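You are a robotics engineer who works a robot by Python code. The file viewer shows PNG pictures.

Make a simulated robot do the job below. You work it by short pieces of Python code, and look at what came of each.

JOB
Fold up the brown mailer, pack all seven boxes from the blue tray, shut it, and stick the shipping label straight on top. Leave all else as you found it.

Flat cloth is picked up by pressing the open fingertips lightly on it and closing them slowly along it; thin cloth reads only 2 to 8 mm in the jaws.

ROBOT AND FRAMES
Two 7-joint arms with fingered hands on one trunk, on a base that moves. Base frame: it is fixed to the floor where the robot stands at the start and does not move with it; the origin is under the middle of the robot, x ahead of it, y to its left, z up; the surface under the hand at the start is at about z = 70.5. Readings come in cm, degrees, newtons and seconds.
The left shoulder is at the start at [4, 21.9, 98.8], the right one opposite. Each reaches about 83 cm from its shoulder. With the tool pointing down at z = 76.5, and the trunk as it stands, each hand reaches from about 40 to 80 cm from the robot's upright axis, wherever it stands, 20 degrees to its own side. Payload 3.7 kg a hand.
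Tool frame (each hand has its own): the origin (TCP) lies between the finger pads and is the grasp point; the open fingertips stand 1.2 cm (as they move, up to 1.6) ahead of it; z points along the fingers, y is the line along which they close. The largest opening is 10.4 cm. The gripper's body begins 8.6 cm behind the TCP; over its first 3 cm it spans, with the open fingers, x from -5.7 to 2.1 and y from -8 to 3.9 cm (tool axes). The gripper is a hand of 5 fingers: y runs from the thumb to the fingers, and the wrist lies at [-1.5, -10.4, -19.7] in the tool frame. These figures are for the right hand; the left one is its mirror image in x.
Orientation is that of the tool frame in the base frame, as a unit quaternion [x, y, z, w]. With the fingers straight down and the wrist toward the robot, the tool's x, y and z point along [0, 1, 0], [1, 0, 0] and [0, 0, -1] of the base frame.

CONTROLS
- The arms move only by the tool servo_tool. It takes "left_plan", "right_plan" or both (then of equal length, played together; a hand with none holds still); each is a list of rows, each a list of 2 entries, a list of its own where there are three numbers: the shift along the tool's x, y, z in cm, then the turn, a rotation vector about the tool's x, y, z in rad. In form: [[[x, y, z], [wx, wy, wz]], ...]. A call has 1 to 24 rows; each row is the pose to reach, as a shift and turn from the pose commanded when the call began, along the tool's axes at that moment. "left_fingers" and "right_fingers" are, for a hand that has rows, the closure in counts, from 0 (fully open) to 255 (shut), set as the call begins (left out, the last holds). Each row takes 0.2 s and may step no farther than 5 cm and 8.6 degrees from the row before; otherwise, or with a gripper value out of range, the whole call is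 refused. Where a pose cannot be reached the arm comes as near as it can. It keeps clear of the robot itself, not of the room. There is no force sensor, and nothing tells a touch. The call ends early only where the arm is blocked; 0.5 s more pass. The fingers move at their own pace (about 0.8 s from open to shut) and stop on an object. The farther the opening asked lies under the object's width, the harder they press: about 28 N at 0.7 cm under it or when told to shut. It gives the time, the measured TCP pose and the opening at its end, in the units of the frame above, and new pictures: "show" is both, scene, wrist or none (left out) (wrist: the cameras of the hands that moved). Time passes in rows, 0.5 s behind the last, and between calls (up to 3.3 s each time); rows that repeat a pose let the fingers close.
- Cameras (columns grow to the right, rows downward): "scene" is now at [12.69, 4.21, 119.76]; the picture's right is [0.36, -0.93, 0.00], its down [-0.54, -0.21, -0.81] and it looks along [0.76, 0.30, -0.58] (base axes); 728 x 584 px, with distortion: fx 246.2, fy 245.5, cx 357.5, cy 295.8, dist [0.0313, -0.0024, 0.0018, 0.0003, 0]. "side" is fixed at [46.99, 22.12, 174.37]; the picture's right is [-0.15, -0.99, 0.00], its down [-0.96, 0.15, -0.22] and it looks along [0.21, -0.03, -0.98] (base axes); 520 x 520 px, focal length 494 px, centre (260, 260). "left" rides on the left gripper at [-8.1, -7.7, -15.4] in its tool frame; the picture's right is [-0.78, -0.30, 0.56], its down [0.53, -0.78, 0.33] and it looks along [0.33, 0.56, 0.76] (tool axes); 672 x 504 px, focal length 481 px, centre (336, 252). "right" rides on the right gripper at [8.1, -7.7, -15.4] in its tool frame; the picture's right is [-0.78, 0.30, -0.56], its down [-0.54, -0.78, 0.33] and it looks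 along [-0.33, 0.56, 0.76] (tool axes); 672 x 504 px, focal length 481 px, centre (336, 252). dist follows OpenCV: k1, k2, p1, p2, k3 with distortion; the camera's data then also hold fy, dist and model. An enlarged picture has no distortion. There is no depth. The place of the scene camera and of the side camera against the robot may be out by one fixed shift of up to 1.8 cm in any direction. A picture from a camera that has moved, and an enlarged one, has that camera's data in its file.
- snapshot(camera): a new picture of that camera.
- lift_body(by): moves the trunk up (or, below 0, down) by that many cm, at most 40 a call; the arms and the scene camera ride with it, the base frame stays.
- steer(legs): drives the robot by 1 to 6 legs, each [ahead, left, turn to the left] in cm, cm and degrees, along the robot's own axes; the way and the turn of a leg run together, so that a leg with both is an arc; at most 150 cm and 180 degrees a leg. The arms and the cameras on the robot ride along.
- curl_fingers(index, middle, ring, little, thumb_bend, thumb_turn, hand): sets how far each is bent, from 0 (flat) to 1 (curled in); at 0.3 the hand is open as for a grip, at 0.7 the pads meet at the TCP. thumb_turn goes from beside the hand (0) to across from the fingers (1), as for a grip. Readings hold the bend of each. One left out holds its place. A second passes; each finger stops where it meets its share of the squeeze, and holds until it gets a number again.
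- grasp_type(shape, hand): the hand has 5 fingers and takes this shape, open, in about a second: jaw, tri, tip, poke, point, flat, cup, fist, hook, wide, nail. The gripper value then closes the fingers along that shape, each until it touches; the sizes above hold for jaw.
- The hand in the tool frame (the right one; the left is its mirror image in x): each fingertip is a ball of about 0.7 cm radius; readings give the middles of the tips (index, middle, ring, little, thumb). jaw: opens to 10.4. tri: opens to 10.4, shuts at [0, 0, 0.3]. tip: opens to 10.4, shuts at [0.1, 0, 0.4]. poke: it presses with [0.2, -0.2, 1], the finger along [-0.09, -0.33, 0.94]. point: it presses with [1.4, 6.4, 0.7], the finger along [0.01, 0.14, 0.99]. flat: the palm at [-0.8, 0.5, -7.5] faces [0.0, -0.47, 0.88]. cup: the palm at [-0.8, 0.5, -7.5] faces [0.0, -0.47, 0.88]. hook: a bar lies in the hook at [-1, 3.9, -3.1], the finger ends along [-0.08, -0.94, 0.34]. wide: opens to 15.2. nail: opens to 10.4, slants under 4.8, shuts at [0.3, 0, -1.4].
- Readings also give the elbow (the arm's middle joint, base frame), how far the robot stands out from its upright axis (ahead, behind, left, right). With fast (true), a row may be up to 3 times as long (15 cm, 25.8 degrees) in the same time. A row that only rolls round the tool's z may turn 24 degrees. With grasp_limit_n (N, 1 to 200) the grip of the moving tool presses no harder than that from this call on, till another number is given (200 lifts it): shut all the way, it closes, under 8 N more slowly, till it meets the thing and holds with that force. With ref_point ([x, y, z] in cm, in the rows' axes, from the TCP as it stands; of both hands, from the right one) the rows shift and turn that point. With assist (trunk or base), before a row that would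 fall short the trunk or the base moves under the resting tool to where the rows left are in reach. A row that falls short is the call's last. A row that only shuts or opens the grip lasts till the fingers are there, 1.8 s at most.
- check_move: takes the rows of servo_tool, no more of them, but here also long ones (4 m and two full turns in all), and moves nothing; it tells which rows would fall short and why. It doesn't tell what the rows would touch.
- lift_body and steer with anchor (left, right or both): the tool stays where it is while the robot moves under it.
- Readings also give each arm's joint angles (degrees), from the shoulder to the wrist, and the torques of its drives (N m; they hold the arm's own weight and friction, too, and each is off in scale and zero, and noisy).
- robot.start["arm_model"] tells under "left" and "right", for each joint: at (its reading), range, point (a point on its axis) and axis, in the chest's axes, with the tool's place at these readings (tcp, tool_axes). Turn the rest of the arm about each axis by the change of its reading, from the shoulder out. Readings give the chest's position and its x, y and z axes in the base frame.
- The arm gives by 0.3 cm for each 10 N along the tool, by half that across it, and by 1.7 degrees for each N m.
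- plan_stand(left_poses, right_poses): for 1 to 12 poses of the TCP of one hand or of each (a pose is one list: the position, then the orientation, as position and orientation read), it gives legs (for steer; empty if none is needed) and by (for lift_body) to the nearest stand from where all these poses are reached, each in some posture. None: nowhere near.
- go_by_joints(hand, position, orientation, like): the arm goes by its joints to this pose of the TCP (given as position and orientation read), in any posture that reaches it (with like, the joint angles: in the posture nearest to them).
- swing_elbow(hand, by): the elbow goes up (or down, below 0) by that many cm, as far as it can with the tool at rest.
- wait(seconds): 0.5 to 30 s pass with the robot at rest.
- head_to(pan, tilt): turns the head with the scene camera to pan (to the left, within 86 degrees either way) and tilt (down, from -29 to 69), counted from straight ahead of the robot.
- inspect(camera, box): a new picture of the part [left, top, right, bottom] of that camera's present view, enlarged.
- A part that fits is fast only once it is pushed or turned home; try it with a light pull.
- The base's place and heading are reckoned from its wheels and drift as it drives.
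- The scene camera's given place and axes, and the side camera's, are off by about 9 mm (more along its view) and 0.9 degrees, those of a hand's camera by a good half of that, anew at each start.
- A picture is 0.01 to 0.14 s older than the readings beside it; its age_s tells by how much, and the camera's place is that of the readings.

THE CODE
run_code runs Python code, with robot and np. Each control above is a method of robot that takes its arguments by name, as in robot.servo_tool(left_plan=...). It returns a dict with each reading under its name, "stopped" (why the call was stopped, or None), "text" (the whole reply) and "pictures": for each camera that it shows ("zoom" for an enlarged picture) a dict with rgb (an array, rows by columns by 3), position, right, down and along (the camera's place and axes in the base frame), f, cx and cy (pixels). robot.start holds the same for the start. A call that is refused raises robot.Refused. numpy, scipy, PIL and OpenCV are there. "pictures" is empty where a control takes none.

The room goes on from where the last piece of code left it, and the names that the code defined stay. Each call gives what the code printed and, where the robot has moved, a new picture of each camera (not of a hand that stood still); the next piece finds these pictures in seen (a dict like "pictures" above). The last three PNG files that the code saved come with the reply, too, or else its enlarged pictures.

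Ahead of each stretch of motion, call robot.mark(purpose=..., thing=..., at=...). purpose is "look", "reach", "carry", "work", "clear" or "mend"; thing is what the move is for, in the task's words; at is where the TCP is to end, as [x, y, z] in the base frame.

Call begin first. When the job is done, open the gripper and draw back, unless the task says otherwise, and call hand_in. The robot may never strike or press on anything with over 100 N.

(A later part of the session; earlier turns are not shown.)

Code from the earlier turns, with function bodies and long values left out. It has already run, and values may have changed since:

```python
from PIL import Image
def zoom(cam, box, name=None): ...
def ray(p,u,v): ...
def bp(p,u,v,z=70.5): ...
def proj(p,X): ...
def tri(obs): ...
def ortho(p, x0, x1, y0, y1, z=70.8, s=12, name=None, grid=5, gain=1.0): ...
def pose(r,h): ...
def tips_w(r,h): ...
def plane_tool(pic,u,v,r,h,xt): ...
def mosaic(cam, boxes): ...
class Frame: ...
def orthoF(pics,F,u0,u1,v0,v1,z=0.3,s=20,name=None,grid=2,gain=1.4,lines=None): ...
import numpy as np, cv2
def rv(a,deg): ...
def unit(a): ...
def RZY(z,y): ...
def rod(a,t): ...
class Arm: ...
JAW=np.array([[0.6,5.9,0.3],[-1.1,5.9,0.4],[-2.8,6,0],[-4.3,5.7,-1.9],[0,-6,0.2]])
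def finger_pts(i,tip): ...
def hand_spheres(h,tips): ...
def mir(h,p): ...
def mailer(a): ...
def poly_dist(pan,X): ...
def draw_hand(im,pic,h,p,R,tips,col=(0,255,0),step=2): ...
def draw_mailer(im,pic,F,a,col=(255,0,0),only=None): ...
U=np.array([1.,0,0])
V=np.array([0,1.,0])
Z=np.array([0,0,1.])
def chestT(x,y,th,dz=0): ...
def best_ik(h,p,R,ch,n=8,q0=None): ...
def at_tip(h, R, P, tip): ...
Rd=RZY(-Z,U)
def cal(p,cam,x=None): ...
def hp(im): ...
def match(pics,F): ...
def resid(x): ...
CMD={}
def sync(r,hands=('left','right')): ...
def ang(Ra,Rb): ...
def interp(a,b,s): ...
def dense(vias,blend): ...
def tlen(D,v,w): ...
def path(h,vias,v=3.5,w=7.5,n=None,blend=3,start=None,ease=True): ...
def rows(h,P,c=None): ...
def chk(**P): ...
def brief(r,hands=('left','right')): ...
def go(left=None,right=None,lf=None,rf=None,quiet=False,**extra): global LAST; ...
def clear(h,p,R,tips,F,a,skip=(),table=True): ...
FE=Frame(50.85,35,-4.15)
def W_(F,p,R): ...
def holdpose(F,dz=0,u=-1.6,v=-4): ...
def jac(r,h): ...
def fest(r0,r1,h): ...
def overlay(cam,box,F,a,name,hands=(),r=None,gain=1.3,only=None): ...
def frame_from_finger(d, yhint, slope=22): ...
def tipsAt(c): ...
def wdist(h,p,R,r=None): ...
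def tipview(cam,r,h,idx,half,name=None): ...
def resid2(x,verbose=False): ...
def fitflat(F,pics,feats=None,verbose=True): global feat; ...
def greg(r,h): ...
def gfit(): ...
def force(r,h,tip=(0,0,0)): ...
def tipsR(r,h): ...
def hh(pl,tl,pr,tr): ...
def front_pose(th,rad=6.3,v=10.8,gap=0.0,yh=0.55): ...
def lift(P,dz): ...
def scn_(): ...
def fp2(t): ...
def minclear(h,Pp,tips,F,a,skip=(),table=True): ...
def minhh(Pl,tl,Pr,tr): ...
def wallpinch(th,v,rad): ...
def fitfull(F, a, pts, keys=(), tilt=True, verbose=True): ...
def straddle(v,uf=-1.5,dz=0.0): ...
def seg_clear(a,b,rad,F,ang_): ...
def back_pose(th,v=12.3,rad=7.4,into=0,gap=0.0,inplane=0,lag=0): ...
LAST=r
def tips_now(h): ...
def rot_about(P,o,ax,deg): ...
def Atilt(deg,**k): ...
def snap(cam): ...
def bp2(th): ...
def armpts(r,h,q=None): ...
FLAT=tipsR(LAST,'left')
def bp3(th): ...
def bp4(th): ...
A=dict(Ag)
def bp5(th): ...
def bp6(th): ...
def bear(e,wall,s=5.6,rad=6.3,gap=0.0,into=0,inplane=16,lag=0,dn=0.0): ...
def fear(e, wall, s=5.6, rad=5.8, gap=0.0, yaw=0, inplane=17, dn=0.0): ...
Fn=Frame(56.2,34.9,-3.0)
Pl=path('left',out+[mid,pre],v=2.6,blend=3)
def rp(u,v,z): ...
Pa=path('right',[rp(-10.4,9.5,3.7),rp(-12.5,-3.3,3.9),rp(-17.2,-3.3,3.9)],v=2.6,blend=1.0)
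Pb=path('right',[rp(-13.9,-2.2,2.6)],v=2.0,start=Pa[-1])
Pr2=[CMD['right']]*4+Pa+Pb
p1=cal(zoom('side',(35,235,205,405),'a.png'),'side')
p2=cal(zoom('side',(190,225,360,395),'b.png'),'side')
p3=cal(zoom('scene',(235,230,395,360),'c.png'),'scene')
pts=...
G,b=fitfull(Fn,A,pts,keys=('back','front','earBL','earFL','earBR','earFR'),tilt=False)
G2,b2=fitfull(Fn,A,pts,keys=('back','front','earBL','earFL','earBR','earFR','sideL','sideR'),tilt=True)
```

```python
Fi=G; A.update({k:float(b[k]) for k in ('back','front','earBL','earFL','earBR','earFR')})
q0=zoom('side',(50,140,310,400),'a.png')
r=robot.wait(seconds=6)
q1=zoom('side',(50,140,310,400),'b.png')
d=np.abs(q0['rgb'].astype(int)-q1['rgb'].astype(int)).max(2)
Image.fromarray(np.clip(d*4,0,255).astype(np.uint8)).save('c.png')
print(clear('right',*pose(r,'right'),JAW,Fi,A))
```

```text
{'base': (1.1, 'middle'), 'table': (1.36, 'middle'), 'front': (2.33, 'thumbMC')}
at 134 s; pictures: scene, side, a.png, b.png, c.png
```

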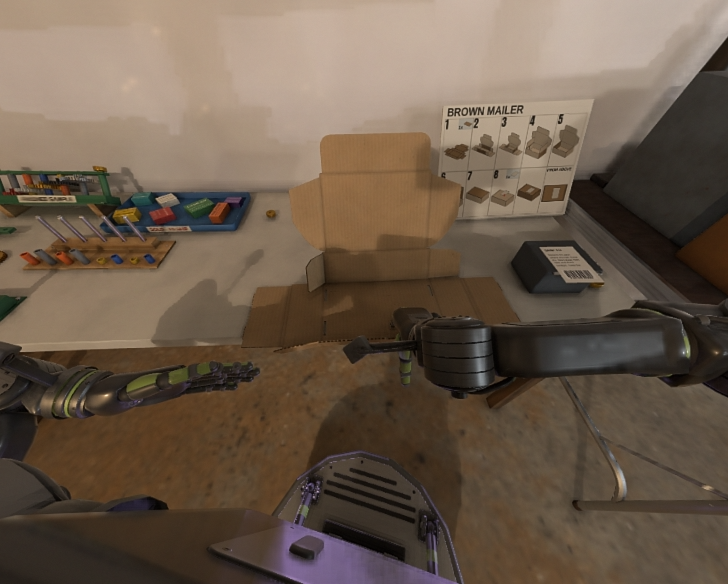

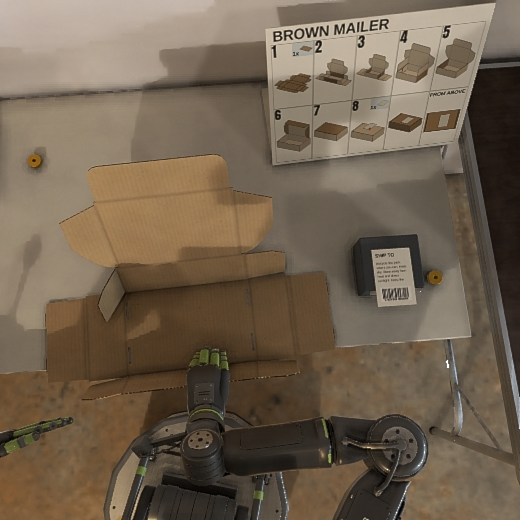

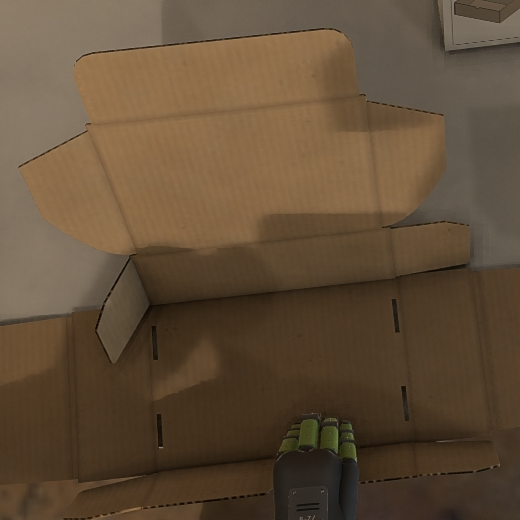

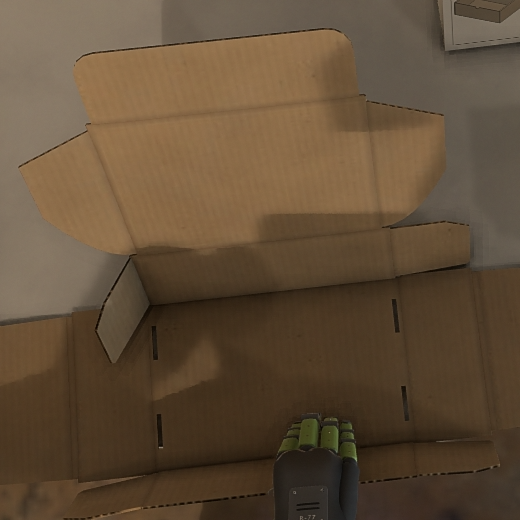

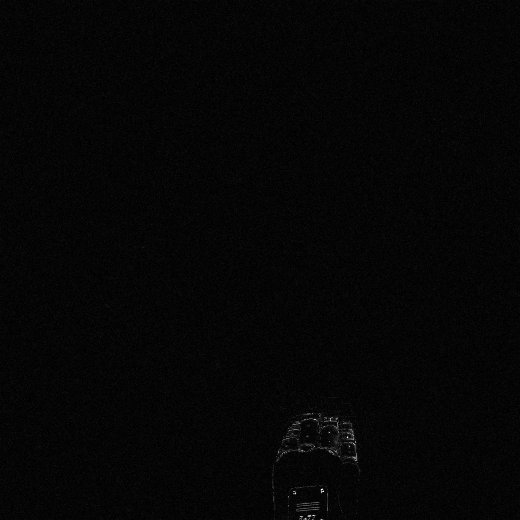

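```python
Rh=Fi.R@Rd
print(Fi.l(pose(LAST,'right')[0]))
for u in (-11.5,-10.7,-9.9):
  for z in (1.9,1.1):
    print(u,z,[ (w,clear('right',Fi.w([u,-2,z]),Rh,JAW,Fi,dict(A,front=w)).get('front')) for w in (55,63,72,80,90)])
S,rad_,nm=hand_spheres('right',JAW)
for s,r_,n in zip(S,rad_,nm):
    print(n,s.round(1),r_, end=' | ')
```

```text
3, (0.51, 'thumbMC')), (72, (1.09, 'thumbMC')), (80, (1.63, 'palm')), (90, (0.98, 'palm'))]
-9.9 1.1 [(55, (-0.38, 'thumbMC')), (63, (0.0, 'thumbMC')), (72, (0.6, 'thumbMC')), (80, (0.9, 'palm')), (90, (0.22, 'palm'))]
indexP [ 0.9  2.4 -8.1] 0.95 | indexP [ 0.9  2.6 -7.7] 0.9444444444444444 | indexP [ 0.9  2.9 -7.3] 0.9388888888888889 | indexP [ 0.9  3.1 -6.8] 0.9333333333333333 | indexP [ 0.8  3.4 -6.4] 0.9277777777777778 | indexP [ 0.8  3.6 -6. ] 0.9222222222222222 | indexP [ 0.8  3.9 -5.6] 0.9166666666666666 | indexP [ 0.8  4.1 -5.1] 0.9111111111111111 | indexP [ 0.8  4.4 -4.7] 0.9055555555555556 | indexP [ 0.8  4.6 -4.3] 0.9 | indexM [ 0.8  4.6 -4.3] 0.9 | indexM [ 0.7  4.8 -3.8] 0.89 | indexM [ 0.7  4.9 -3.4] 0.88 | indexM [ 0.7  5.1 -3. ] 0.87 | indexM [ 0.7  5.2 -2.5] 0.86 | indexM [ 0.7  5.4 -2.1] 0.85 | index [ 0.7  5.4 -2.1] 0.8 | index [ 0.7  5.5 -1.6] 0.78 | index [ 0.6  5.6 -1.1] 0.76 | index [ 0.6  5.7 -0.7] 0.74 | index [ 0.6  5.8 -0.2] 0.72 | index [0.6 5.9 0.3] 0.7 | palm [ 0.9  1.9 -8.4] 1.4 | palm [ 0.8  1.5 -8.6] 1.423076923076923 | palm [ 0.8  1.1 -8.8] 1.4461538461538461 | palm [ 0.7  0.7 -9.1] 1.4692307692307691 | palm [ 0.6  0.2 -9.3] 1.4923076923076923 | palm [ 0.6 -0.2 -9.5] 1.5153846153846153 | palm [ 0.5 -0.6 -9.7] 1.5384615384615383 | palm [  0.4  -1.  -10. ] 1.5615384615384615 | palm [  0.4  -1.4 -10.2] 1.5846153846153845 | palm [  0.3  -1.8 -10.4] 1.6076923076923078 | palm [  0.2  -2.3 -10.6] 1.6307692307692307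 | palm [  0.1  -2.7 -10.9] 1.6538461538461537 | palm [  0.1  -3.1 -11.1] 1.676923076923077 | palm [  0.   -3.5 -11.3] 1.7 | middleP [-1.   2.6 -8.2] 0.95 | middleP [-1.   2.9 -7.8] 0.945 | middleP [-1.   3.2 -7.5] 0.94 | middleP [-1.   3.5 -7.1] 0.9349999999999999 | middleP [-1.   3.9 -6.8] 0.9299999999999999 | middleP [-1.   4.2 -6.4] 0.925 | middleP [-1.   4.5 -6.1] 0.92 | middleP [-1.   4.8 -5.7] 0.915 | middleP [-1.   5.1 -5.4] 0.91 | middleP [-1.   5.4 -5. ] 0.905 | middleP [-1.   5.7 -4.6] 0.9 | middleM [-1.   5.7 -4.6] 0.9 | middleM [-1.1  5.8 -4.2] 0.8916666666666667 | middleM [-1.1  5.9 -3.8] 0.8833333333333333 | middleM [-1.1  6.  -3.4] 0.875 | middleM [-1.1  6.1 -3. ] 0.8666666666666667 | middleM [-1.1  6.2 -2.6] 0.8583333333333333 | middleM [-1.1  6.3 -2.2] 0.85 | middle [-1.1  6.3 -2.2] 0.8 | middle [-1.1  6.2 -1.8] 0.7833333333333333 | middle [-1.1  6.2 -1.3] 0.7666666666666667 | middle [-1.1  6.1 -0.9] 0.75 | middle [-1.1  6.  -0.5] 0.7333333333333333 | middle [-1.1  6.  -0. ] 0.7166666666666667 | middle [-1.1  5.9  0.4] 0.7 | palm [-1.   2.1 -8.5] 1.4 | palm [-1.   1.7 -8.7] 1.423076923076923 | palm [-1.   1.2 -8.9] 1.4461538461538461 | palm [-1.   0.8 -9.1] 1.4692307692307691 | palm [-1.   0.4 -9.4] 1.4923076923076923 | palm [-1.  -0.1 -9.6] 1.5153846153846153 | palm [-1.  -0.5 -9.8] 1.5384615384615383 | palm [ -1.   -0.9 -10. ] 1.5615384615384615 | palm [ -1.   -1.3 -10.2] 1.5846153846153845 | palm [ -1.   -1.8 -10.4] 1.6076923076923078 | palm [ -1.   -2.2 -10.7] 1.6307692307692307 | palm [ -1.   -2.6 -10.9] 1.6538461538461537 | palm [ -1.   -3.1 -11.1] 1.676923076923077 | palm [ -1.   -3.5 -11.3] 1.7 | ringP [-2.8  2.3 -8.4] 0.95 | ringP [-2.8  2.6 -8. ] 0.945 | ringP [-2.8  2.9 -7.7] 0.94 | ringP [-2.8  3.1 -7.3] 0.9349999999999999 | ringP [-2.8  3.4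 -7. ] 0.9299999999999999 | ringP [-2.8  3.7 -6.6] 0.925 | ringP [-2.8  4.  -6.3] 0.92 | ringP [-2.8  4.3 -5.9] 0.915 | ringP [-2.8  4.6 -5.5] 0.91 | ringP [-2.8  4.8 -5.2] 0.905 | ringP [-2.8  5.1 -4.8] 0.9 | ringM [-2.8  5.1 -4.8] 0.9 | ringM [-2.8  5.3 -4.4] 0.89 | ringM [-2.8  5.4 -3.9] 0.88 | ringM [-2.8  5.6 -3.5] 0.87 | ringM [-2.8  5.7 -3. ] 0.86 | ringM [-2.8  5.9 -2.5] 0.85 | ring [-2.8  5.9 -2.5] 0.8 | ring [-2.8  5.9 -2.1] 0.7833333333333333 | ring [-2.8  5.9 -1.7] 0.7666666666666667 | ring [-2.8  5.9 -1.3] 0.75 | ring [-2.8  6.  -0.8] 0.7333333333333333 | ring [-2.8  6.  -0.4] 0.7166666666666667 | ring [-2.8  6.   0. ] 0.7 | palm [-2.8  1.8 -8.7] 1.4 | palm [-2.7  1.4 -8.9] 1.4249999999999998 | palm [-2.7  0.9 -9.1] 1.45 | palm [-2.6  0.5 -9.4] 1.4749999999999999 | palm [-2.5  0.  -9.6] 1.5 | palm [-2.5 -0.4 -9.8] 1.525 | palm [ -2.4  -0.8 -10. ] 1.5499999999999998 | palm [ -2.3  -1.3 -10.2] 1.575 | palm [ -2.3  -1.7 -10.4] 1.5999999999999999 | palm [ -2.2  -2.2 -10.6] 1.625 | palm [ -2.2  -2.6 -10.9] 1.65 | palm [ -2.1  -3.1 -11.1] 1.6749999999999998 | palm [ -2.   -3.5 -11.3] 1.7 | littleP [-4.6  1.7 -8.9] 0.95 | littleP [-4.6  2.  -8.5] 0.94375 | littleP [-4.6  2.3 -8.1] 0.9375 | littleP [-4.5  2.6 -7.8] 0.93125 | littleP [-4.5  3.  -7.4] 0.925 | littleP [-4.5  3.3 -7. ] 0.91875 | littleP [-4.5  3.6 -6.6] 0.9125 | littleP [-4.5  3.9 -6.3] 0.90625 | littleP [-4.5  4.2 -5.9] 0.9 | littleM [-4.5  4.2 -5.9] 0.9 | littleM [-4.4  4.4 -5.5] 0.89 | littleM [-4.4  4.6 -5.1] 0.88 | littleM [-4.4  4.8 -4.8] 0.87 | littleM [-4.4  5.  -4.4] 0.86 | littleM [-4.4  5.1 -4. ] 0.85 | little [-4.4  5.1 -4. ] 0.8 | little [-4.4  5.3 -3.6] 0.78 | little [-4.3  5.4 -3.2] 0.76 | little [-4.3  5.5 -2.7] 0.74 | little [-4.3  5.6 -2.3] 0.72 | little [-4.3  5.7 -1.9] 0.7 | palm [-4.6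  1.2 -9.2] 1.4 | palm [-4.5  0.8 -9.4] 1.4272727272727272 | palm [-4.3  0.3 -9.6] 1.4545454545454544 | palm [-4.2 -0.1 -9.8] 1.4818181818181817 | palm [ -4.   -0.5 -10. ] 1.509090909090909 | palm [ -3.9  -0.9 -10.2] 1.5363636363636364 | palm [ -3.7  -1.4 -10.3] 1.5636363636363635 | palm [ -3.6  -1.8 -10.5] 1.5909090909090908 | palm [ -3.4  -2.2 -10.7] 1.6181818181818182 | palm [ -3.3  -2.6 -10.9] 1.6454545454545455 | palm [ -3.2  -3.1 -11.1] 1.6727272727272728 | palm [ -3.   -3.5 -11.3] 1.7 | thumbMC [ 0.3 -1.9 -9.2] 1.6 | thumbMC [ 0.3 -2.2 -8.8] 1.56 | thumbMC [ 0.3 -2.4 -8.4] 1.52 | thumbMC [ 0.3 -2.7 -8. ] 1.48 | thumbMC [ 0.2 -2.9 -7.6] 1.44 | thumbMC [ 0.2 -3.2 -7.2] 1.4 | thumbMC [ 0.2 -3.4 -6.9] 1.3599999999999999 | thumbMC [ 0.2 -3.7 -6.5] 1.3199999999999998 | thumbMC [ 0.2 -4.  -6.1] 1.28 | thumbMC [ 0.2 -4.2 -5.7] 1.24 | thumbMC [ 0.2 -4.5 -5.3] 1.2 | thumbP [ 0.2 -4.5 -5.3] 0.95 | thumbP [ 0.2 -4.6 -4.9] 0.9428571428571428 | thumbP [ 0.1 -4.8 -4.4] 0.9357142857142857 | thumbP [ 0.1 -5.  -4. ] 0.9285714285714286 | thumbP [ 0.1 -5.1 -3.6] 0.9214285714285714 | thumbP [ 0.1 -5.3 -3.2] 0.9142857142857143 | thumbP [ 0.1 -5.4 -2.7] 0.9071428571428571 | thumbP [ 0.1 -5.6 -2.3] 0.9 | thumb [ 0.1 -5.6 -2.3] 0.8 | thumb [ 0.1 -5.7 -1.9] 0.7833333333333333 | thumb [ 0.  -5.7 -1.5] 0.7666666666666667 | thumb [ 0.  -5.8 -1.1] 0.75 | thumb [ 0.  -5.9 -0.6] 0.7333333333333333 | thumb [ 0.  -5.9 -0.2] 0.7166666666666667 | thumb [ 0.  -6.   0.2] 0.7 | flange [ -1.5  -6.3 -14.3] 3.6 | flange [ -1.5  -6.6 -14.6] 3.6333333333333333 | flange [ -1.5  -6.9 -15. ] 3.6666666666666665 | flange [ -1.5  -7.2 -15.4] 3.7 | flange [ -1.5  -7.4 -15.8] 3.7333333333333334 | flange [ -1.5  -7.7 -16.1] 3.7666666666666666 | flange [ -1.5  -8.  -16.5] 3.8 | wrist [ -1.5 -10.4 -19.7] 5.8 | wrist [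 -1.5 -10.4 -19.7] 5.8 | heel [ -1.5  -6.2 -14.1] 2.8 | heel [ -1.5  -5.9 -13.7] 2.7375 | heel [ -1.5  -5.5 -13.4] 2.675 | heel [ -1.5  -5.2 -13. ] 2.6125 | heel [ -1.5  -4.8 -12.7] 2.55 | heel [ -1.5  -4.5 -12.4] 2.4875 | heel [ -1.5  -4.2 -12. ] 2.425 | heel [ -1.5  -3.8 -11.6] 2.3625 | heel [ -1.5  -3.5 -11.3] 2.3 | cam [  8.8  -8.8 -16.9] 2.6 | cam [  8.8  -8.8 -16.9] 2.6 | bracket [  8.8  -8.8 -16.9] 1.0 | bracket [  8.3  -8.8 -16.9] 1.0 | bracket [  7.8  -8.8 -17. ] 1.0 | bracket [  7.3  -8.8 -17. ] 1.0 | bracket [  6.8  -8.8 -17. ] 1.0 | bracket [  6.3  -8.8 -17. ] 1.0 | bracket [  5.8  -8.8 -17. ] 1.0 | bracket [  5.3  -8.7 -17. ] 1.0 | bracket [  4.9  -8.7 -17.1] 1.0 | bracket [  4.4  -8.7 -17.1] 1.0 | bracket [  3.9  -8.7 -17.1] 1.0 | bracket [  3.4  -8.7 -17.1] 1.0 | bracket [  2.9  -8.7 -17.1] 1.0 | bracket [  2.4  -8.7 -17.2] 1.0 | bracket [  1.9  -8.7 -17.2] 1.0 | bracket [  1.4  -8.7 -17.2] 1.0 | bracket [  0.9  -8.7 -17.2] 1.0 | bracket [  0.5  -8.6 -17.2] 1.0 | bracket [ -0.   -8.6 -17.2] 1.0 | bracket [ -0.5  -8.6 -17.3] 1.0 | bracket [ -1.   -8.6 -17.3] 1.0 | bracket [ -1.5  -8.6 -17.3] 1.0 |
at 134 s; pictures: none, as the robot has not moved
```

```python
def fear(e,wall,s=5.6,rad=5.0,gap=0.0,yaw=0,inplane=17,dn=0.0,tilt=12):
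    Rw=rv(V,wall); Rt=rv(V,-tilt)
    d=Rt@rv(Z,yaw)@(-V*np.cos(np.radians(inplane))-Z*np.sin(np.radians(inplane)))
    R=frame_from_finger(d,Rt@U,48)
    c,s_=np.cos(np.radians(e)),np.sin(np.radians(e)); o=0.85+gap
    P=np.array([-8.65,13.05,0.13])+Rw@np.array([-rad,s*c+o*s_,s*s_-o*c+dn])
    return at_tip('left',R,P,FLAT[1]),R
HS=(Fi.w([-10.0,-2,0.3]),Fi.R@Rd)
Pr_=[(Fi.w([-11.2,-2,2.1]),HS[1]),(Fi.w([-10.4,-2,1.8]),HS[1]),(Fi.w([-10.0,-2,1.4]),HS[1]),(Fi.w([-10.0,-2,0.8]),HS[1]),HS]
es=[5,22,40,58,76,92,106,118]; ws=[66,68,70,70,68,66,64,62]
Pe=[W_(Fi,*fear(e,w,rad=np.interp(e,[0,40,100],[5.3,5.0,4.3]),yaw=np.interp(e,[0,60],[8,4]))) for e,w in zip(es,ws)]
Pa=path('left',[W_(Fi,*fear(-8,63,s=5.8,rad=5.3,gap=1.2,yaw=8))],v=2.2,n=5)
a=dict(A)
for P in Pa: print(clear('left',*P,FLAT,Fi,a),round(wdist('left',*P),1))
for e,w,P in zip(es,ws,Pe):
    a['earFL']=e;a['front']=w; print(e,clear('left',*P,FLAT,Fi,a),round(wdist('left',*P),1),hh(P,FLAT,HS,JAW))
_=chk(left=Pa+Pe)
```

```text
{'earFL': (2.49, 'middle')} 31.3
{'earFL': (1.69, 'middle')} 30.7
{'earFL': (1.35, 'middle')} 30.1
{'earFL': (1.2, 'middle')} 29.6
{'earFL': (1.08, 'index')} 29.3
5 {'earFL': (0.02, 'middle')} 30.3 (14.0, 'index', 'cam')
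22 {'earFL': (0.02, 'middle'), 'innerL': (1.6, 'little'), 'stripL': (1.84, 'little'), 'sideL': (2.05, 'little')} 31.4 (14.3, 'index', 'cam')
40 {'earFL': (0.02, 'middle'), 'innerL': (1.62, 'little'), 'stripL': (1.67, 'little'), 'sideL': (1.87, 'little'), 'table': (2.32, 'little')} 32.4 (14.5, 'thumb', 'cam')
58 {'earFL': (0.02, 'middle'), 'sideL': (1.9, 'little'), 'stripL': (1.9, 'little'), 'innerL': (1.97, 'little'), 'table': (2.16, 'little')} 33.1 (14.3, 'thumb', 'cam')
76 {'earFL': (0.02, 'middle'), 'sideL': (2.14, 'little'), 'table': (2.4, 'little'), 'stripL': (2.49, 'little')} 33.0 (13.5, 'thumb', 'cam')
92 {'earFL': (0.02, 'middle'), 'sideL': (2.23, 'little'), 'table': (2.49, 'little')} 32.5 (12.6, 'thumb', 'cam')
106 {'earFL': (0.02, 'middle'), 'sideL': (2.26, 'little')} 31.9 (11.5, 'thumb', 'cam')
118 {'earFL': (0.02, 'middle'), 'sideL': (2.24, 'little')} 31.1 (10.5, 'thumb', 'cam')
every row is in reach
left fingertips at the last pose, as now bent (base frame): [[51.7, 46.3, 79.4], [52.3, 45.9, 77.0], [52.5, 47.4, 75.2], [52.2, 50.4, 73.7], [49.6, 49.7, 83.1]]
at 134 s; pictures: scene, side
```

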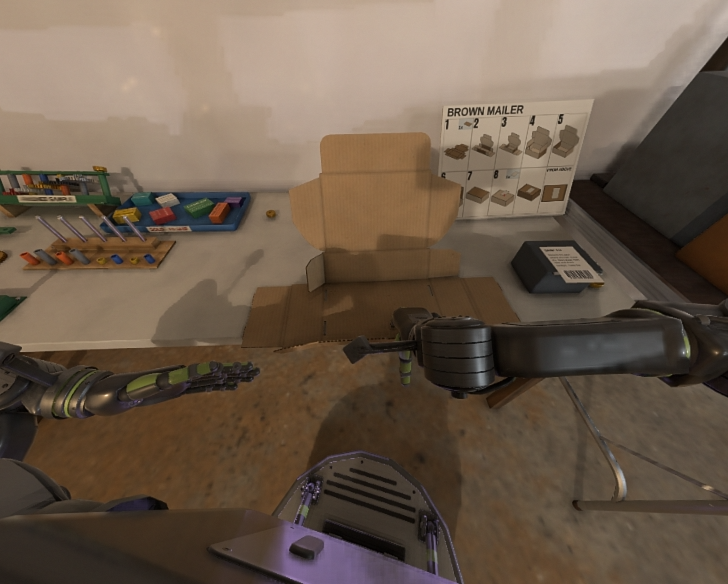

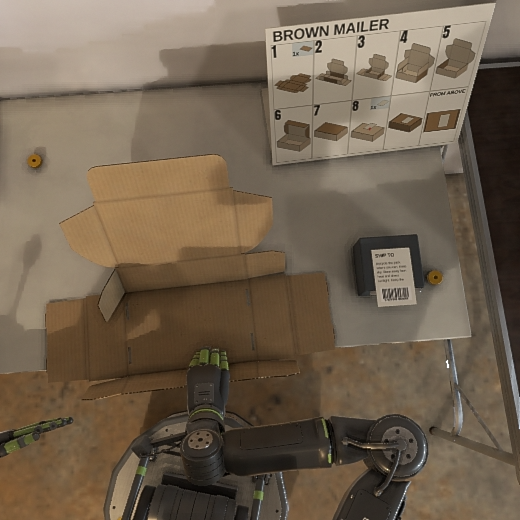

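```python
robot.mark(purpose="work",thing="front left ear of the brown mailer",at=[float(x) for x in Pe[-1][0].round(1)])
r=go(left=Pa+Pe,right=Pr_)
print(force(r,'right')[0])
a=dict(A); a.update(earFL=116,front=63)
p1=overlay('side',(35,250,235,450),Fi,a,'a.png',hands=('left','right'))
p2=overlay('scene',(235,230,435,390),Fi,a,'b.png',hands=('left','right'))
```

```text
TEXT: ["left joints allow a turn about the tool's z of: [180.0, -190.0]", "right joints allow a turn about the tool's z of: [290.0, -60.0]"]
left p [43.13 51.76 77.89] err [-0.22  0.    0.06] rot [ 0.2  0.3 -0.4] w 0.02 
   q [-15.4, 32.6, 21.1, 127.0, 105.7, -82.5, 20.6] tau [6.21, 6.41, 4.99, 4.5, 0.55, 2.07, -0.12] 
   tips [[-1.22, 9.74, -2.58], [1.12, 10.45, -1.89], [3.29, 9.8, -2.31], [5.51, 7.5, -3.65], [-4.12, 5.73, -4.67]] [0.0, 0.01, 0.0, 0.0, 0.7, 0.0]
right p [48.37 32.75 71.53] err [ 0.6  -0.14  0.73] rot [-0.3 -2.3 -0.4] w 9.76 
   q [79.1, 23.3, -96.4, 126.8, -143.8, 86.8, -90.2] tau [3.24, -3.11, -0.03, 0.73, 2.81, -0.43, -0.04] 
   tips [[0.6, 5.86, 0.33], [-1.02, 6.6, 0.31], [-2.76, 5.94, 0.0], [-4.31, 5.71, -2.03], [0.05, -5.8, 0.08]] [0.3, 0.26, 0.3, 0.32, 0.35, 0.97]
t 136.9 stopped None chest [12.09, 45.0, 98.33]
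[ 3.41 -3.85 24.45]
at 137 s; pictures: scene, right, left, side, a.png, b.png
```

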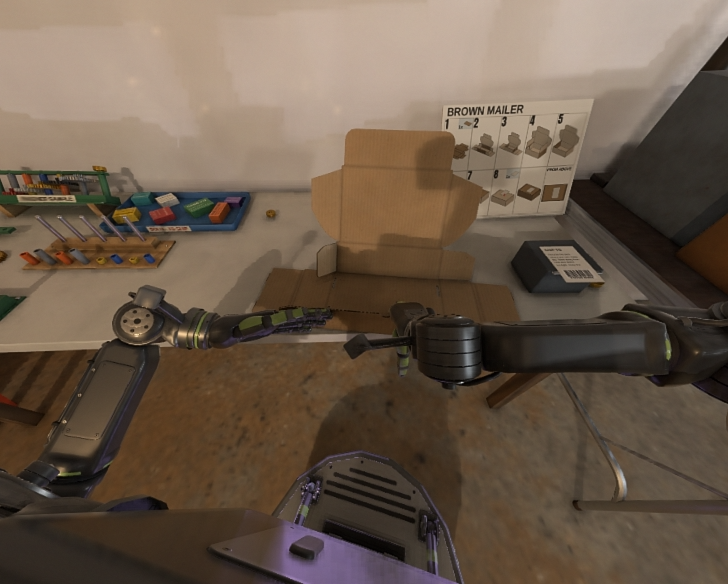

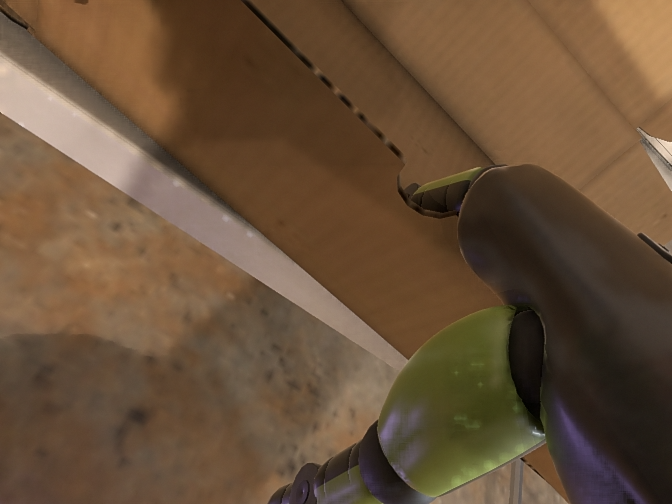

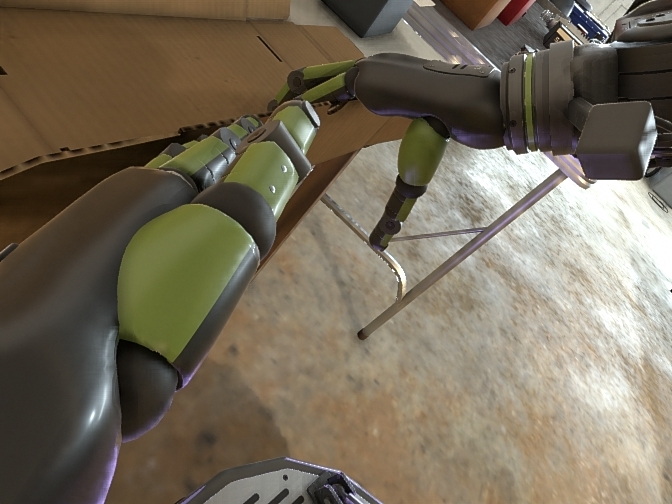

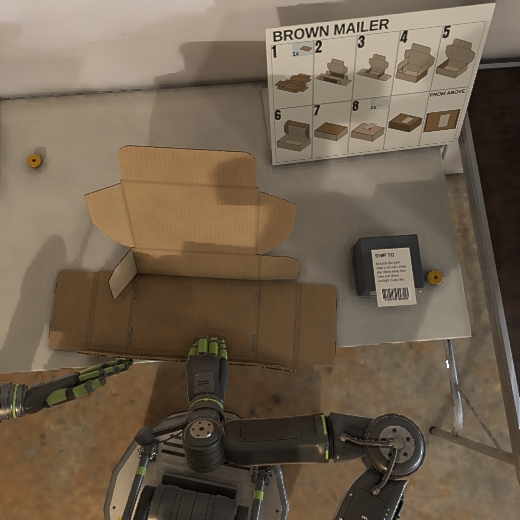

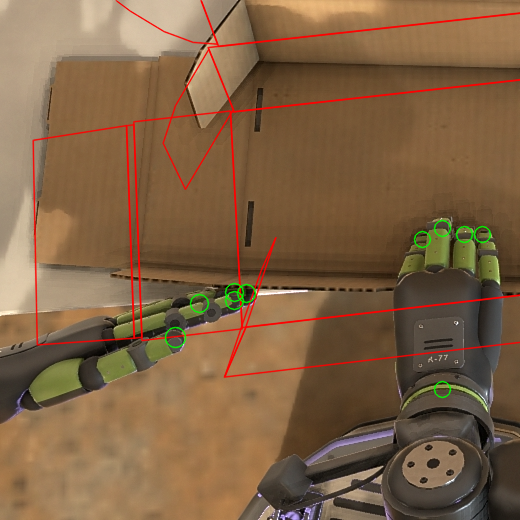

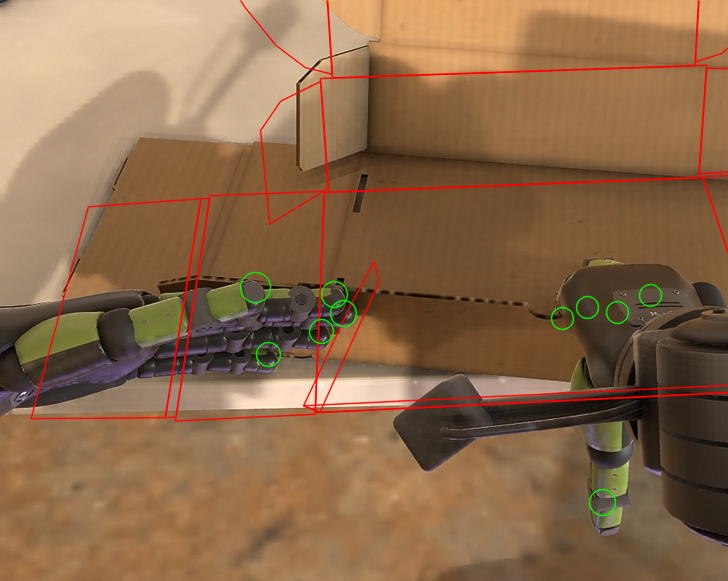

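```python
p1=cal(zoom('side',(35,225,205,395),'a.png'),'side')
p2=cal(zoom('side',(190,225,360,395),'b.png'),'side')
p3=cal(zoom('scene',(245,225,405,365),'c.png'),'scene')
```

```text
at 140 s; pictures: a.png, b.png, c.png
```

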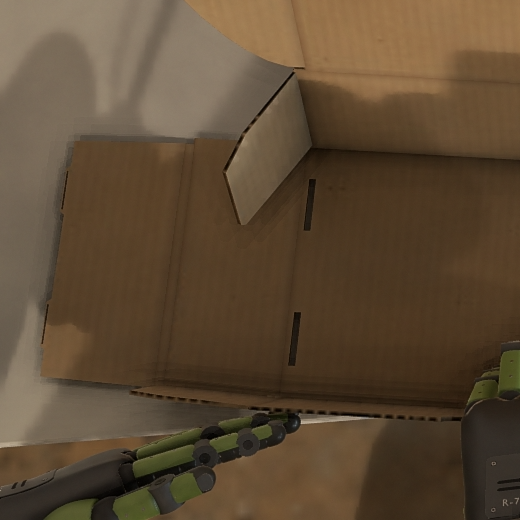

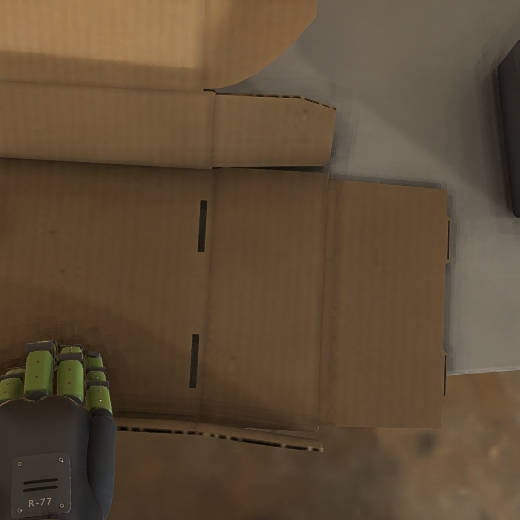

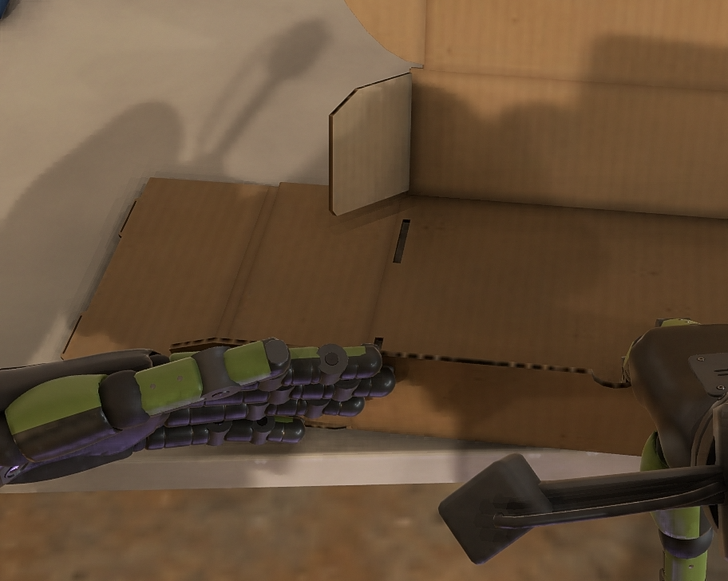

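```python
pts=[(p1,'innerL',(8.15,29.45),(75,141)),(p1,'innerL',(-8.15,29.45),(41,375)),(p1,'sideL',(8.75,21.25),(196,138)),
(p1,'base',(6.4,12.72),(312,179)),(p1,'base',(-6.4,12.72),(292,366)),(p1,'back',(16.55,13.05),(293,68)),(p1,'earBL',(14.8,21.25),(225,172)),(p1,'earBL',(8.95,21.25),(243,225)),(p1,'earFL',(-14.8,21.25),(131,393)),
(p2,'innerR',(8.15,-29.45),(447,188)),(p2,'innerR',(-8.15,-29.45),(440,428)),(p2,'base',(6.4,-12.72),(204,200)),(p2,'base',(-6.4,-12.72),(192,388)),(p2,'back',(16.55,-13.05),(215,90)),(p2,'earBR',(14.8,-21.25),(335,109)),(p2,'earFR',(-14.8,-21.25),(323,450)),(p2,'front',(-16.4,-13.05),(200,433)),
(p3,'innerL',(8.15,29.45),(150,179)),(p3,'base',(6.4,12.72),(406,220)),(p3,'back',(16.55,13.05),(412,68)),(p3,'earBL',(14.8,21.25),(331,115)),(p3,'earBL',(8.95,21.25),(335,215)),(p3,'earFL',(-14.8,21.25),(171,345))]
Fp=Fi
G,b=fitfull(Frame(60,33.5,-13),A,pts,keys=('back','front','earBL','earFL','earBR','earFR'),tilt=False)
G2,b2=fitfull(G,b,pts,keys=('back','front','earBL','earFL','earBR','earFR','sideL','sideR'),tilt=True)
for uv in [(-8.15,29.45),(-8.65,0),(-8.15,-29.45)]: print(uv,FE.l(G.w([uv[0],uv[1],0])).round(2))
# centre of rotation
Rr=G.R@Fp.R.T; t=G.o-Rr@Fp.o; c=np.linalg.solve(np.eye(2)-Rr[:2,:2],t[:2]); print('pivot',c,Fp.l(np.r_[c,70.5]))
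print(G.l(tips_w(LAST,'right')).round(2)); print(G.l(tips_w(LAST,'left')).round(2))
print(clear('right',*pose(LAST,'right'),tipsR(LAST,'right'),G,b))
r=robot.wait(seconds=0.5); print(force(r,'right',(-1,6,0.3)),force(r,'left',FLAT[1]))
```

```text
{'x': 59.65, 'y': 33.16, 'th': -12.35, 'back': 59.95, 'front': 83.18, 'earBL': 68.12, 'earFL': 1.74, 'earBR': -4.3, 'earFR': -5.38} res [0.29 0.24 0.15 0.09 0.08 0.12 0.05 0.21 0.16 0.33 0.21 0.13 0.14 0.2
 0.14 0.17 0.49 0.54 0.26 0.18 0.22 0.03 0.19]
{'x': 59.6, 'y': 33.15, 'th': -12.41, 'z': 0.08, 'roll': -0.44, 'pitch': 0.2, 'back': 59.73, 'front': 83.39, 'earBL': 68.25, 'earFL': 1.75, 'earBR': -4.21, 'earFR': -5.21, 'sideL': 2.05, 'sideR': 3.22} res [0.16 0.13 0.14 0.12 0.05 0.12 0.07 0.22 0.14 0.15 0.06 0.11 0.08 0.22
 0.14 0.19 0.54 0.46 0.28 0.17 0.2  0.04 0.17]
(-8.15, 29.45) [ 5.04 29.11  0.  ]
(-8.65, 0) [0.35 0.03 0.  ]
(-8.15, -29.45) [ -3.36 -29.19   0.  ]
pivot [51.28 23.22] [ -6.04 -11.5    0.  ]
[[ -5.24  -1.27   0.94]
 [ -4.25  -2.75   0.99]
 [ -4.63  -4.58   1.28]
 [ -4.69  -6.15   3.31]
 [-16.66  -3.7    0.71]]
[[-10.75  11.02   8.88]
 [-10.17  10.86   6.41]
 [-10.19  12.24   4.56]
 [-11.11  15.24   3.09]
 [-13.45  13.87  12.55]]
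{'base': (-0.02, 'index'), 'front': (0.12, 'indexP'), 'table': (0.24, 'index')}
(array([-4.34, -1.44, 23.3 ]), array([-11.26,  -1.47,  -7.4 ,  -2.11,   3.04,  -0.14,   0.09])) (array([-3.6 ,  1.68, -0.49]), array([ 2.17,  0.08,  0.44, -1.2 , -0.25,  0.89,  0.04]))
at 143 s; pictures: scene, side
```

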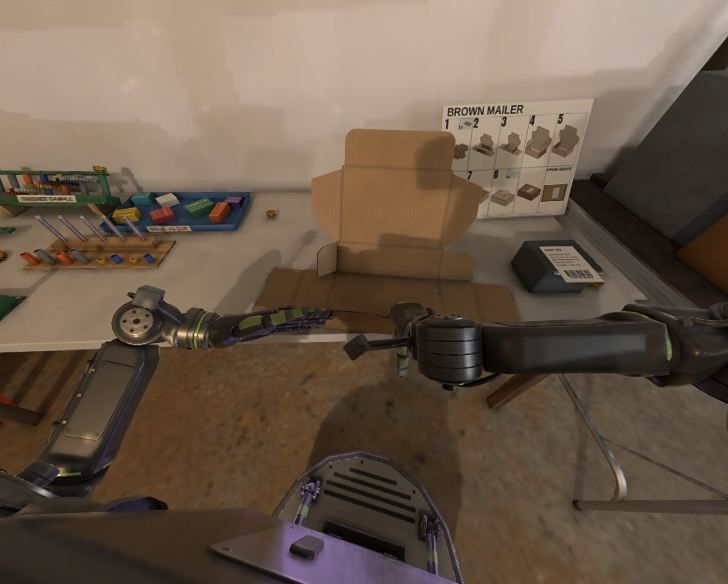

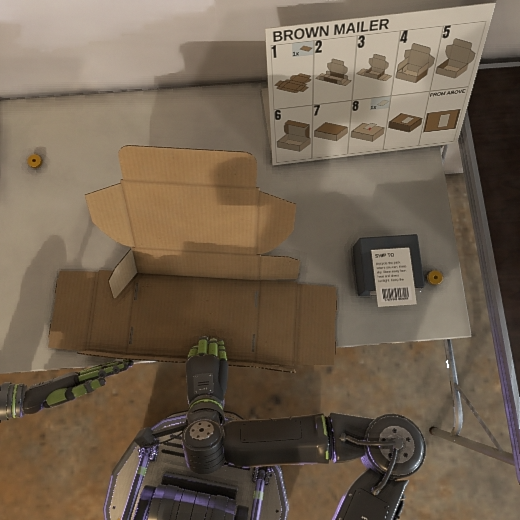

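```python
Fi=G; A.update(front=70,earFL=0,back=60,earBL=68,earFR=-5,earBR=-4,sideL=1.5,sideR=2.5)
def fl(u,v,z,yaw=0,inplane=17,tilt=0):
    Rt=rv(V,-tilt); d=Rt@rv(Z,yaw)@(-V*np.cos(np.radians(inplane))-Z*np.sin(np.radians(inplane)))
    R=frame_from_finger(d,Rt@U,48); return at_tip('left',R,[u,v,z],FLAT[1]),R
vias=[fl(-13.2,14,6.0,yaw=12,tilt=10),fl(-13.2,23.8,5.8,yaw=6,tilt=6),fl(-7.2,23.8,5.6,yaw=-2),fl(-7.2,18.8,5.4,yaw=-4)]
Pl=path('left',[W_(Fi,*x) for x in vias],v=3.0,blend=1.5)
for p,R in Pl: print(Fi.l(p+R@mir('left',FLAT[1])).round(1),clear('left',p,R,FLAT,Fi,A),round(wdist('left',p,R),1))
Ft=Frame(56.6,33.9,-4.0)
up=lift(CMD['right'],10.5)
Pr_=[CMD['right']]*2+path('right',[up,(Ft.w([-6,-4.0,12.5]),Ft.R@Rd)],v=3.0,blend=2)
print(minclear('right',Pr_[4:],JAW,Fi,A),len(Pl),len(Pr_),minhh(Pl,FLAT,Pr_,JAW))
_=chk(left=Pl); _=chk(right=Pr_)
```

```text
[-10.7  11.7   6.3] {'front': (-0.8, 'middle'), 'earFL': (-0.7, 'middle'), 'table': (2.38, 'little')} 31.2
[-12.3  13.2   6.1] {'earFL': (0.59, 'middle'), 'front': (0.6, 'middle')} 31.5
[-13.2  15.5   6. ] {'earFL': (1.44, 'middle')} 32.9
[-13.2  18.    5.9] {'earFL': (1.45, 'middle'), 'table': (2.49, 'little')} 34.9
[-13.2  20.5   5.9] {'earFL': (1.5, 'middle'), 'table': (2.28, 'little')} 37.0
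[-13.1  22.9   5.8] {'table': (2.08, 'little'), 'earFL': (2.09, 'middle')} 39.2
[-11.3  23.8   5.7] {'earFL': (1.77, 'middle'), 'table': (1.86, 'little')} 42.0
[-9.1 23.8  5.6] {'innerL': (1.73, 'little'), 'table': (1.84, 'little'), 'earFL': (2.12, 'middle')} 44.8
[-7.2 22.7  5.6] {'innerL': (1.16, 'little'), 'table': (1.79, 'little')} 46.6
[-7.2 20.2  5.5] {'innerL': (1.13, 'little'), 'earFL': (1.68, 'ring'), 'table': (1.69, 'little'), 'stripL': (2.49, 'ring')} 45.7
[-7.2 18.8  5.4] {'innerL': (1.11, 'little'), 'earFL': (1.59, 'ring'), 'table': (1.64, 'little'), 'stripL': (1.7, 'little'), 'sideL': (2.12, 'little')} 45.2
{} 11 9 (10.7, 'thumb', 'cam', 0)
every row is in reach
left fingertips at the last pose, as now bent (base frame): [[56.7, 53.4, 78.5], [56.8, 53.1, 76.0], [56.8, 54.6, 74.2], [57.0, 57.8, 72.8], [56.5, 57.0, 82.6]]
every row is in reach
right fingertips at the last pose, as now bent (base frame): [[55.2, 30.6, 82.4], [56.0, 28.8, 82.5], [56.0, 27.1, 82.8], [55.5, 25.6, 84.7], [44.3, 30.7, 82.7]]
at 145 s; pictures: scene, side
```

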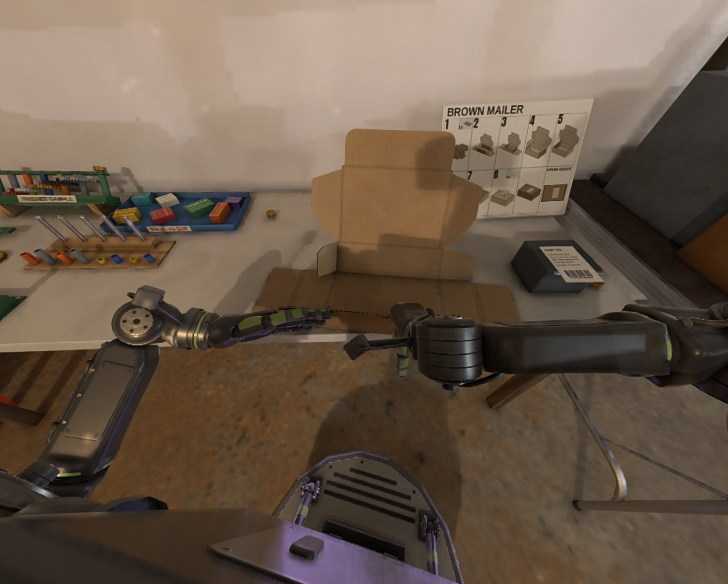

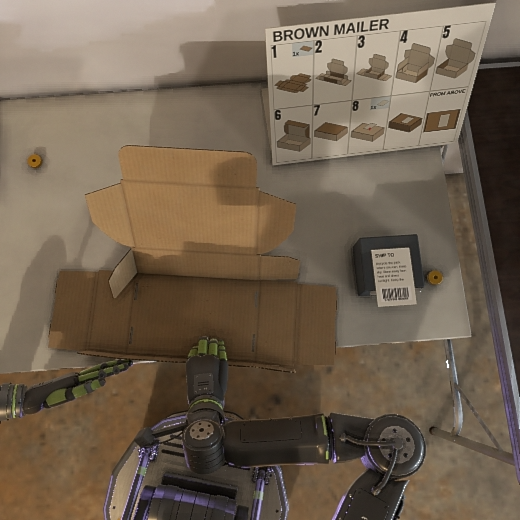

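```python
robot.mark(purpose="mend",thing="brown mailer, which slid under the hand",at=[float(x) for x in Pl[-1][0].round(1)])
r=go(left=Pl,right=Pr_)
p1=overlay('side',(35,225,235,425),Fi,A,'a.png',hands=('left','right'))
p2=overlay('scene',(235,220,435,380),Fi,A,'b.png',hands=('left','right'))
```

```text
TEXT: ["left joints allow a turn about the tool's z of: [70.0, -140.0]", "right joints allow a turn about the tool's z of: [310.0, -50.0]"]
left p [50.16 61.16 79.08] err [-0.   -0.04  0.03] rot [-0.  0.  0.] w 0.02 
   q [4.7, 54.6, 2.7, 93.0, 129.3, -99.3, 10.8] tau [10.0, 12.76, 6.4, 3.49, 0.84, 0.16, -0.11] 
   tips [[-1.22, 9.74, -2.58], [1.15, 10.6, -1.88], [3.29, 9.8, -2.31], [5.51, 7.5, -3.65], [-4.12, 5.73, -4.67]] [0.0, 0.0, 0.0, 0.0, 0.7, 0.0]
right p [50.18 30.24 82.67] err [-0.16 -0.09 -0.33] rot [0.  0.  0.2] w 9.56 
   q [90.5, 26.6, -82.0, 124.4, -121.6, 90.3, -100.2] tau [12.33, -0.87, 7.4, -2.36, -0.73, -0.14, 0.09] 
   tips [[0.54, 5.77, 0.22], [-1.04, 5.78, 0.38], [-2.76, 5.94, 0.0], [-4.38, 5.67, -1.94], [0.05, -5.8, 0.08]] [0.31, 0.31, 0.3, 0.31, 0.35, 0.97]
t 148.4 stopped None chest [12.14, 44.95, 98.4]
at 149 s; pictures: scene, right, left, side, a.png, b.png
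```

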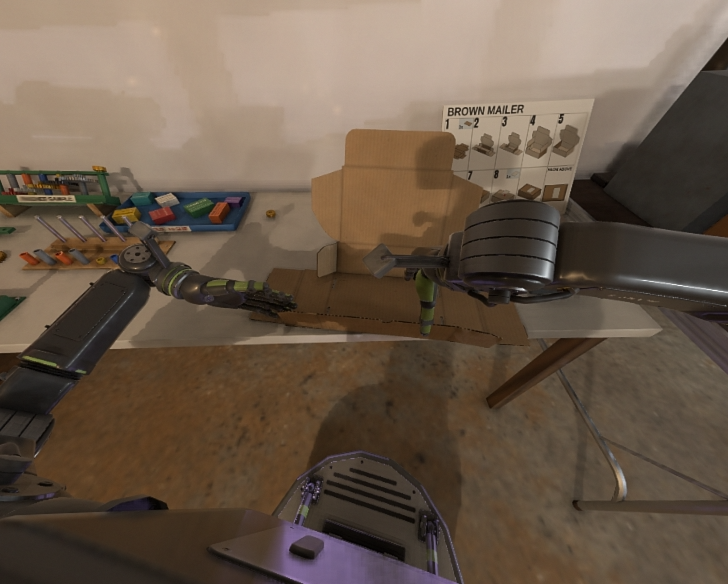

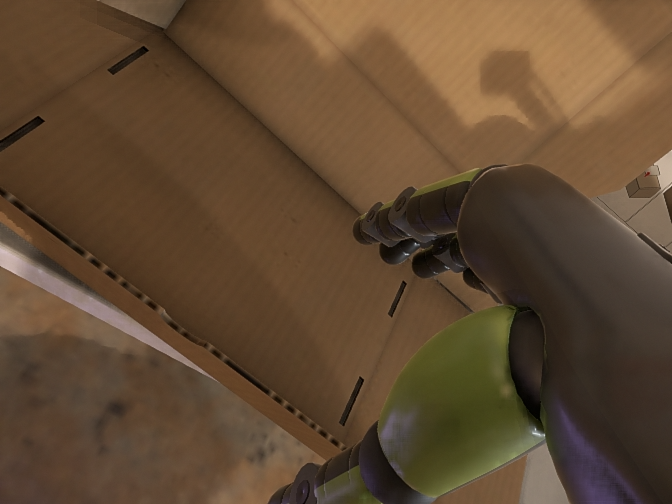

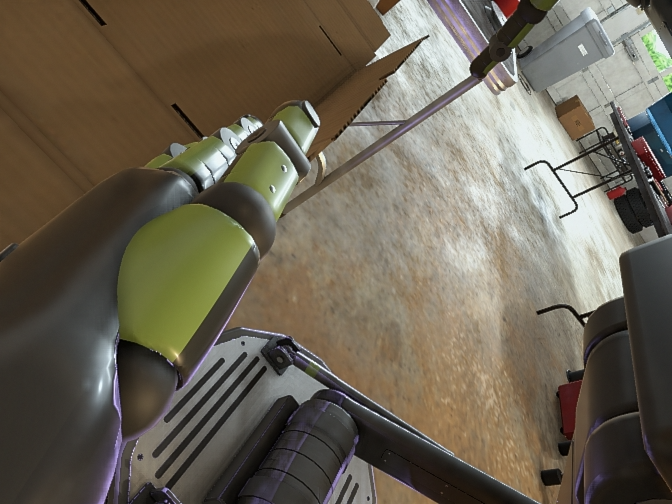

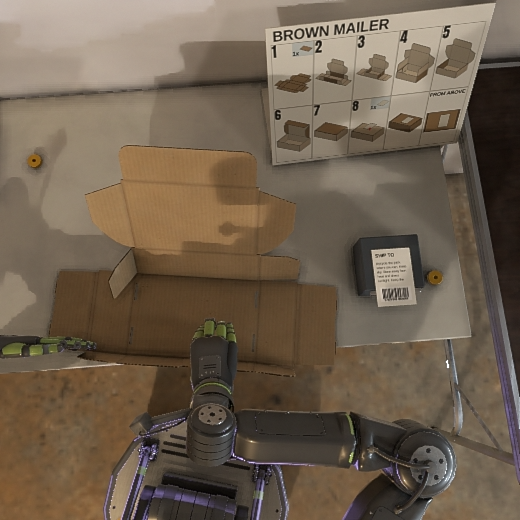

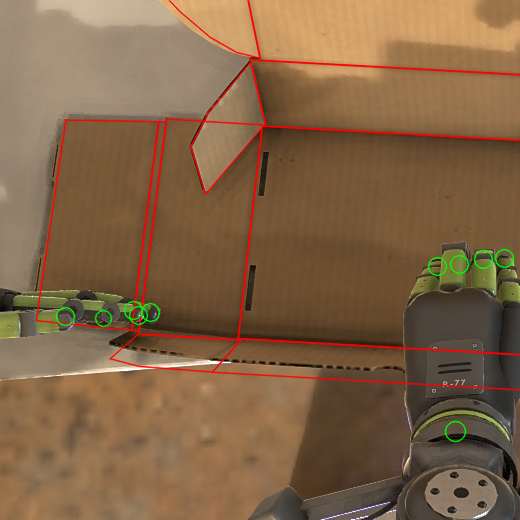

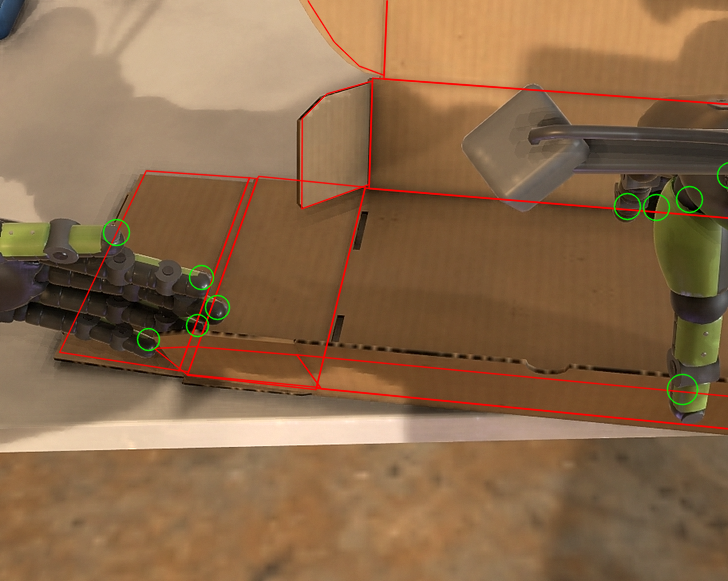

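```python
A.update(front=78,earFL=1)
Pl=path('left',[W_(Fi,*fl(-8.4,18.5,5.3,yaw=-4)),W_(Fi,*fl(-14.7,16.8,5.3,yaw=3))],v=1.6,blend=0.5)
Pr_=path('right',[(Ft.w([0.3,-4.5,10.5]),Ft.R@Rd)],n=len(Pl))
robot.mark(purpose="mend",thing="brown mailer, back to the table's edge",at=[float(x) for x in Pl[-1][0].round(1)])
r=go(left=Pl,right=Pr_,rf=255)
p1=overlay('side',(30,225,350,445),Ft,A,'a.png',hands=('left','right'))
p2=overlay('scene',(225,220,545,390),Ft,A,'b.png',hands=('left','right'))
```

```text
TEXT: ["left joints allow a turn about the tool's z of: [100.0, -170.0]", "right joints allow a turn about the tool's z of: [310.0, -40.0]"]
left p [41.33 60.07 78.73] err [-0.11 -0.02  0.07] rot [ 0.1 -0.2  0.2] w 0.02 
   q [-25.4, 49.6, 25.4, 116.3, 127.4, -88.9, 13.2] tau [4.51, 10.78, 5.31, 3.35, 0.86, 0.09, -0.11] 
   tips [[-1.22, 9.74, -2.58], [1.15, 10.6, -1.88], [3.32, 9.66, -2.43], [5.51, 7.5, -3.65], [-4.12, 5.73, -4.67]] [0.0, 0.0, 0.0, 0.0, 0.7, 0.0]
right p [56.57 29.38 80.8 ] err [-0.02 -0.01 -0.2 ] rot [ 0.   0.2 -0.1] w 4.33 
   q [88.5, 23.9, -84.4, 111.0, -124.5, 83.1, -108.1] tau [12.55, -1.26, 7.3, -1.84, -0.76, -0.3, 0.09] 
   tips [[0.65, 2.7, 0.4], [-1.09, 2.85, 0.35], [-2.69, 3.12, -0.04], [-4.18, 4.22, -1.18], [-0.09, -2.79, 0.35]] [0.54, 0.54, 0.52, 0.44, 0.54, 1.0]
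t 151.0 stopped None chest [12.11, 44.95, 98.4]
at 152 s; pictures: scene, right, left, side, a.png, b.png
```

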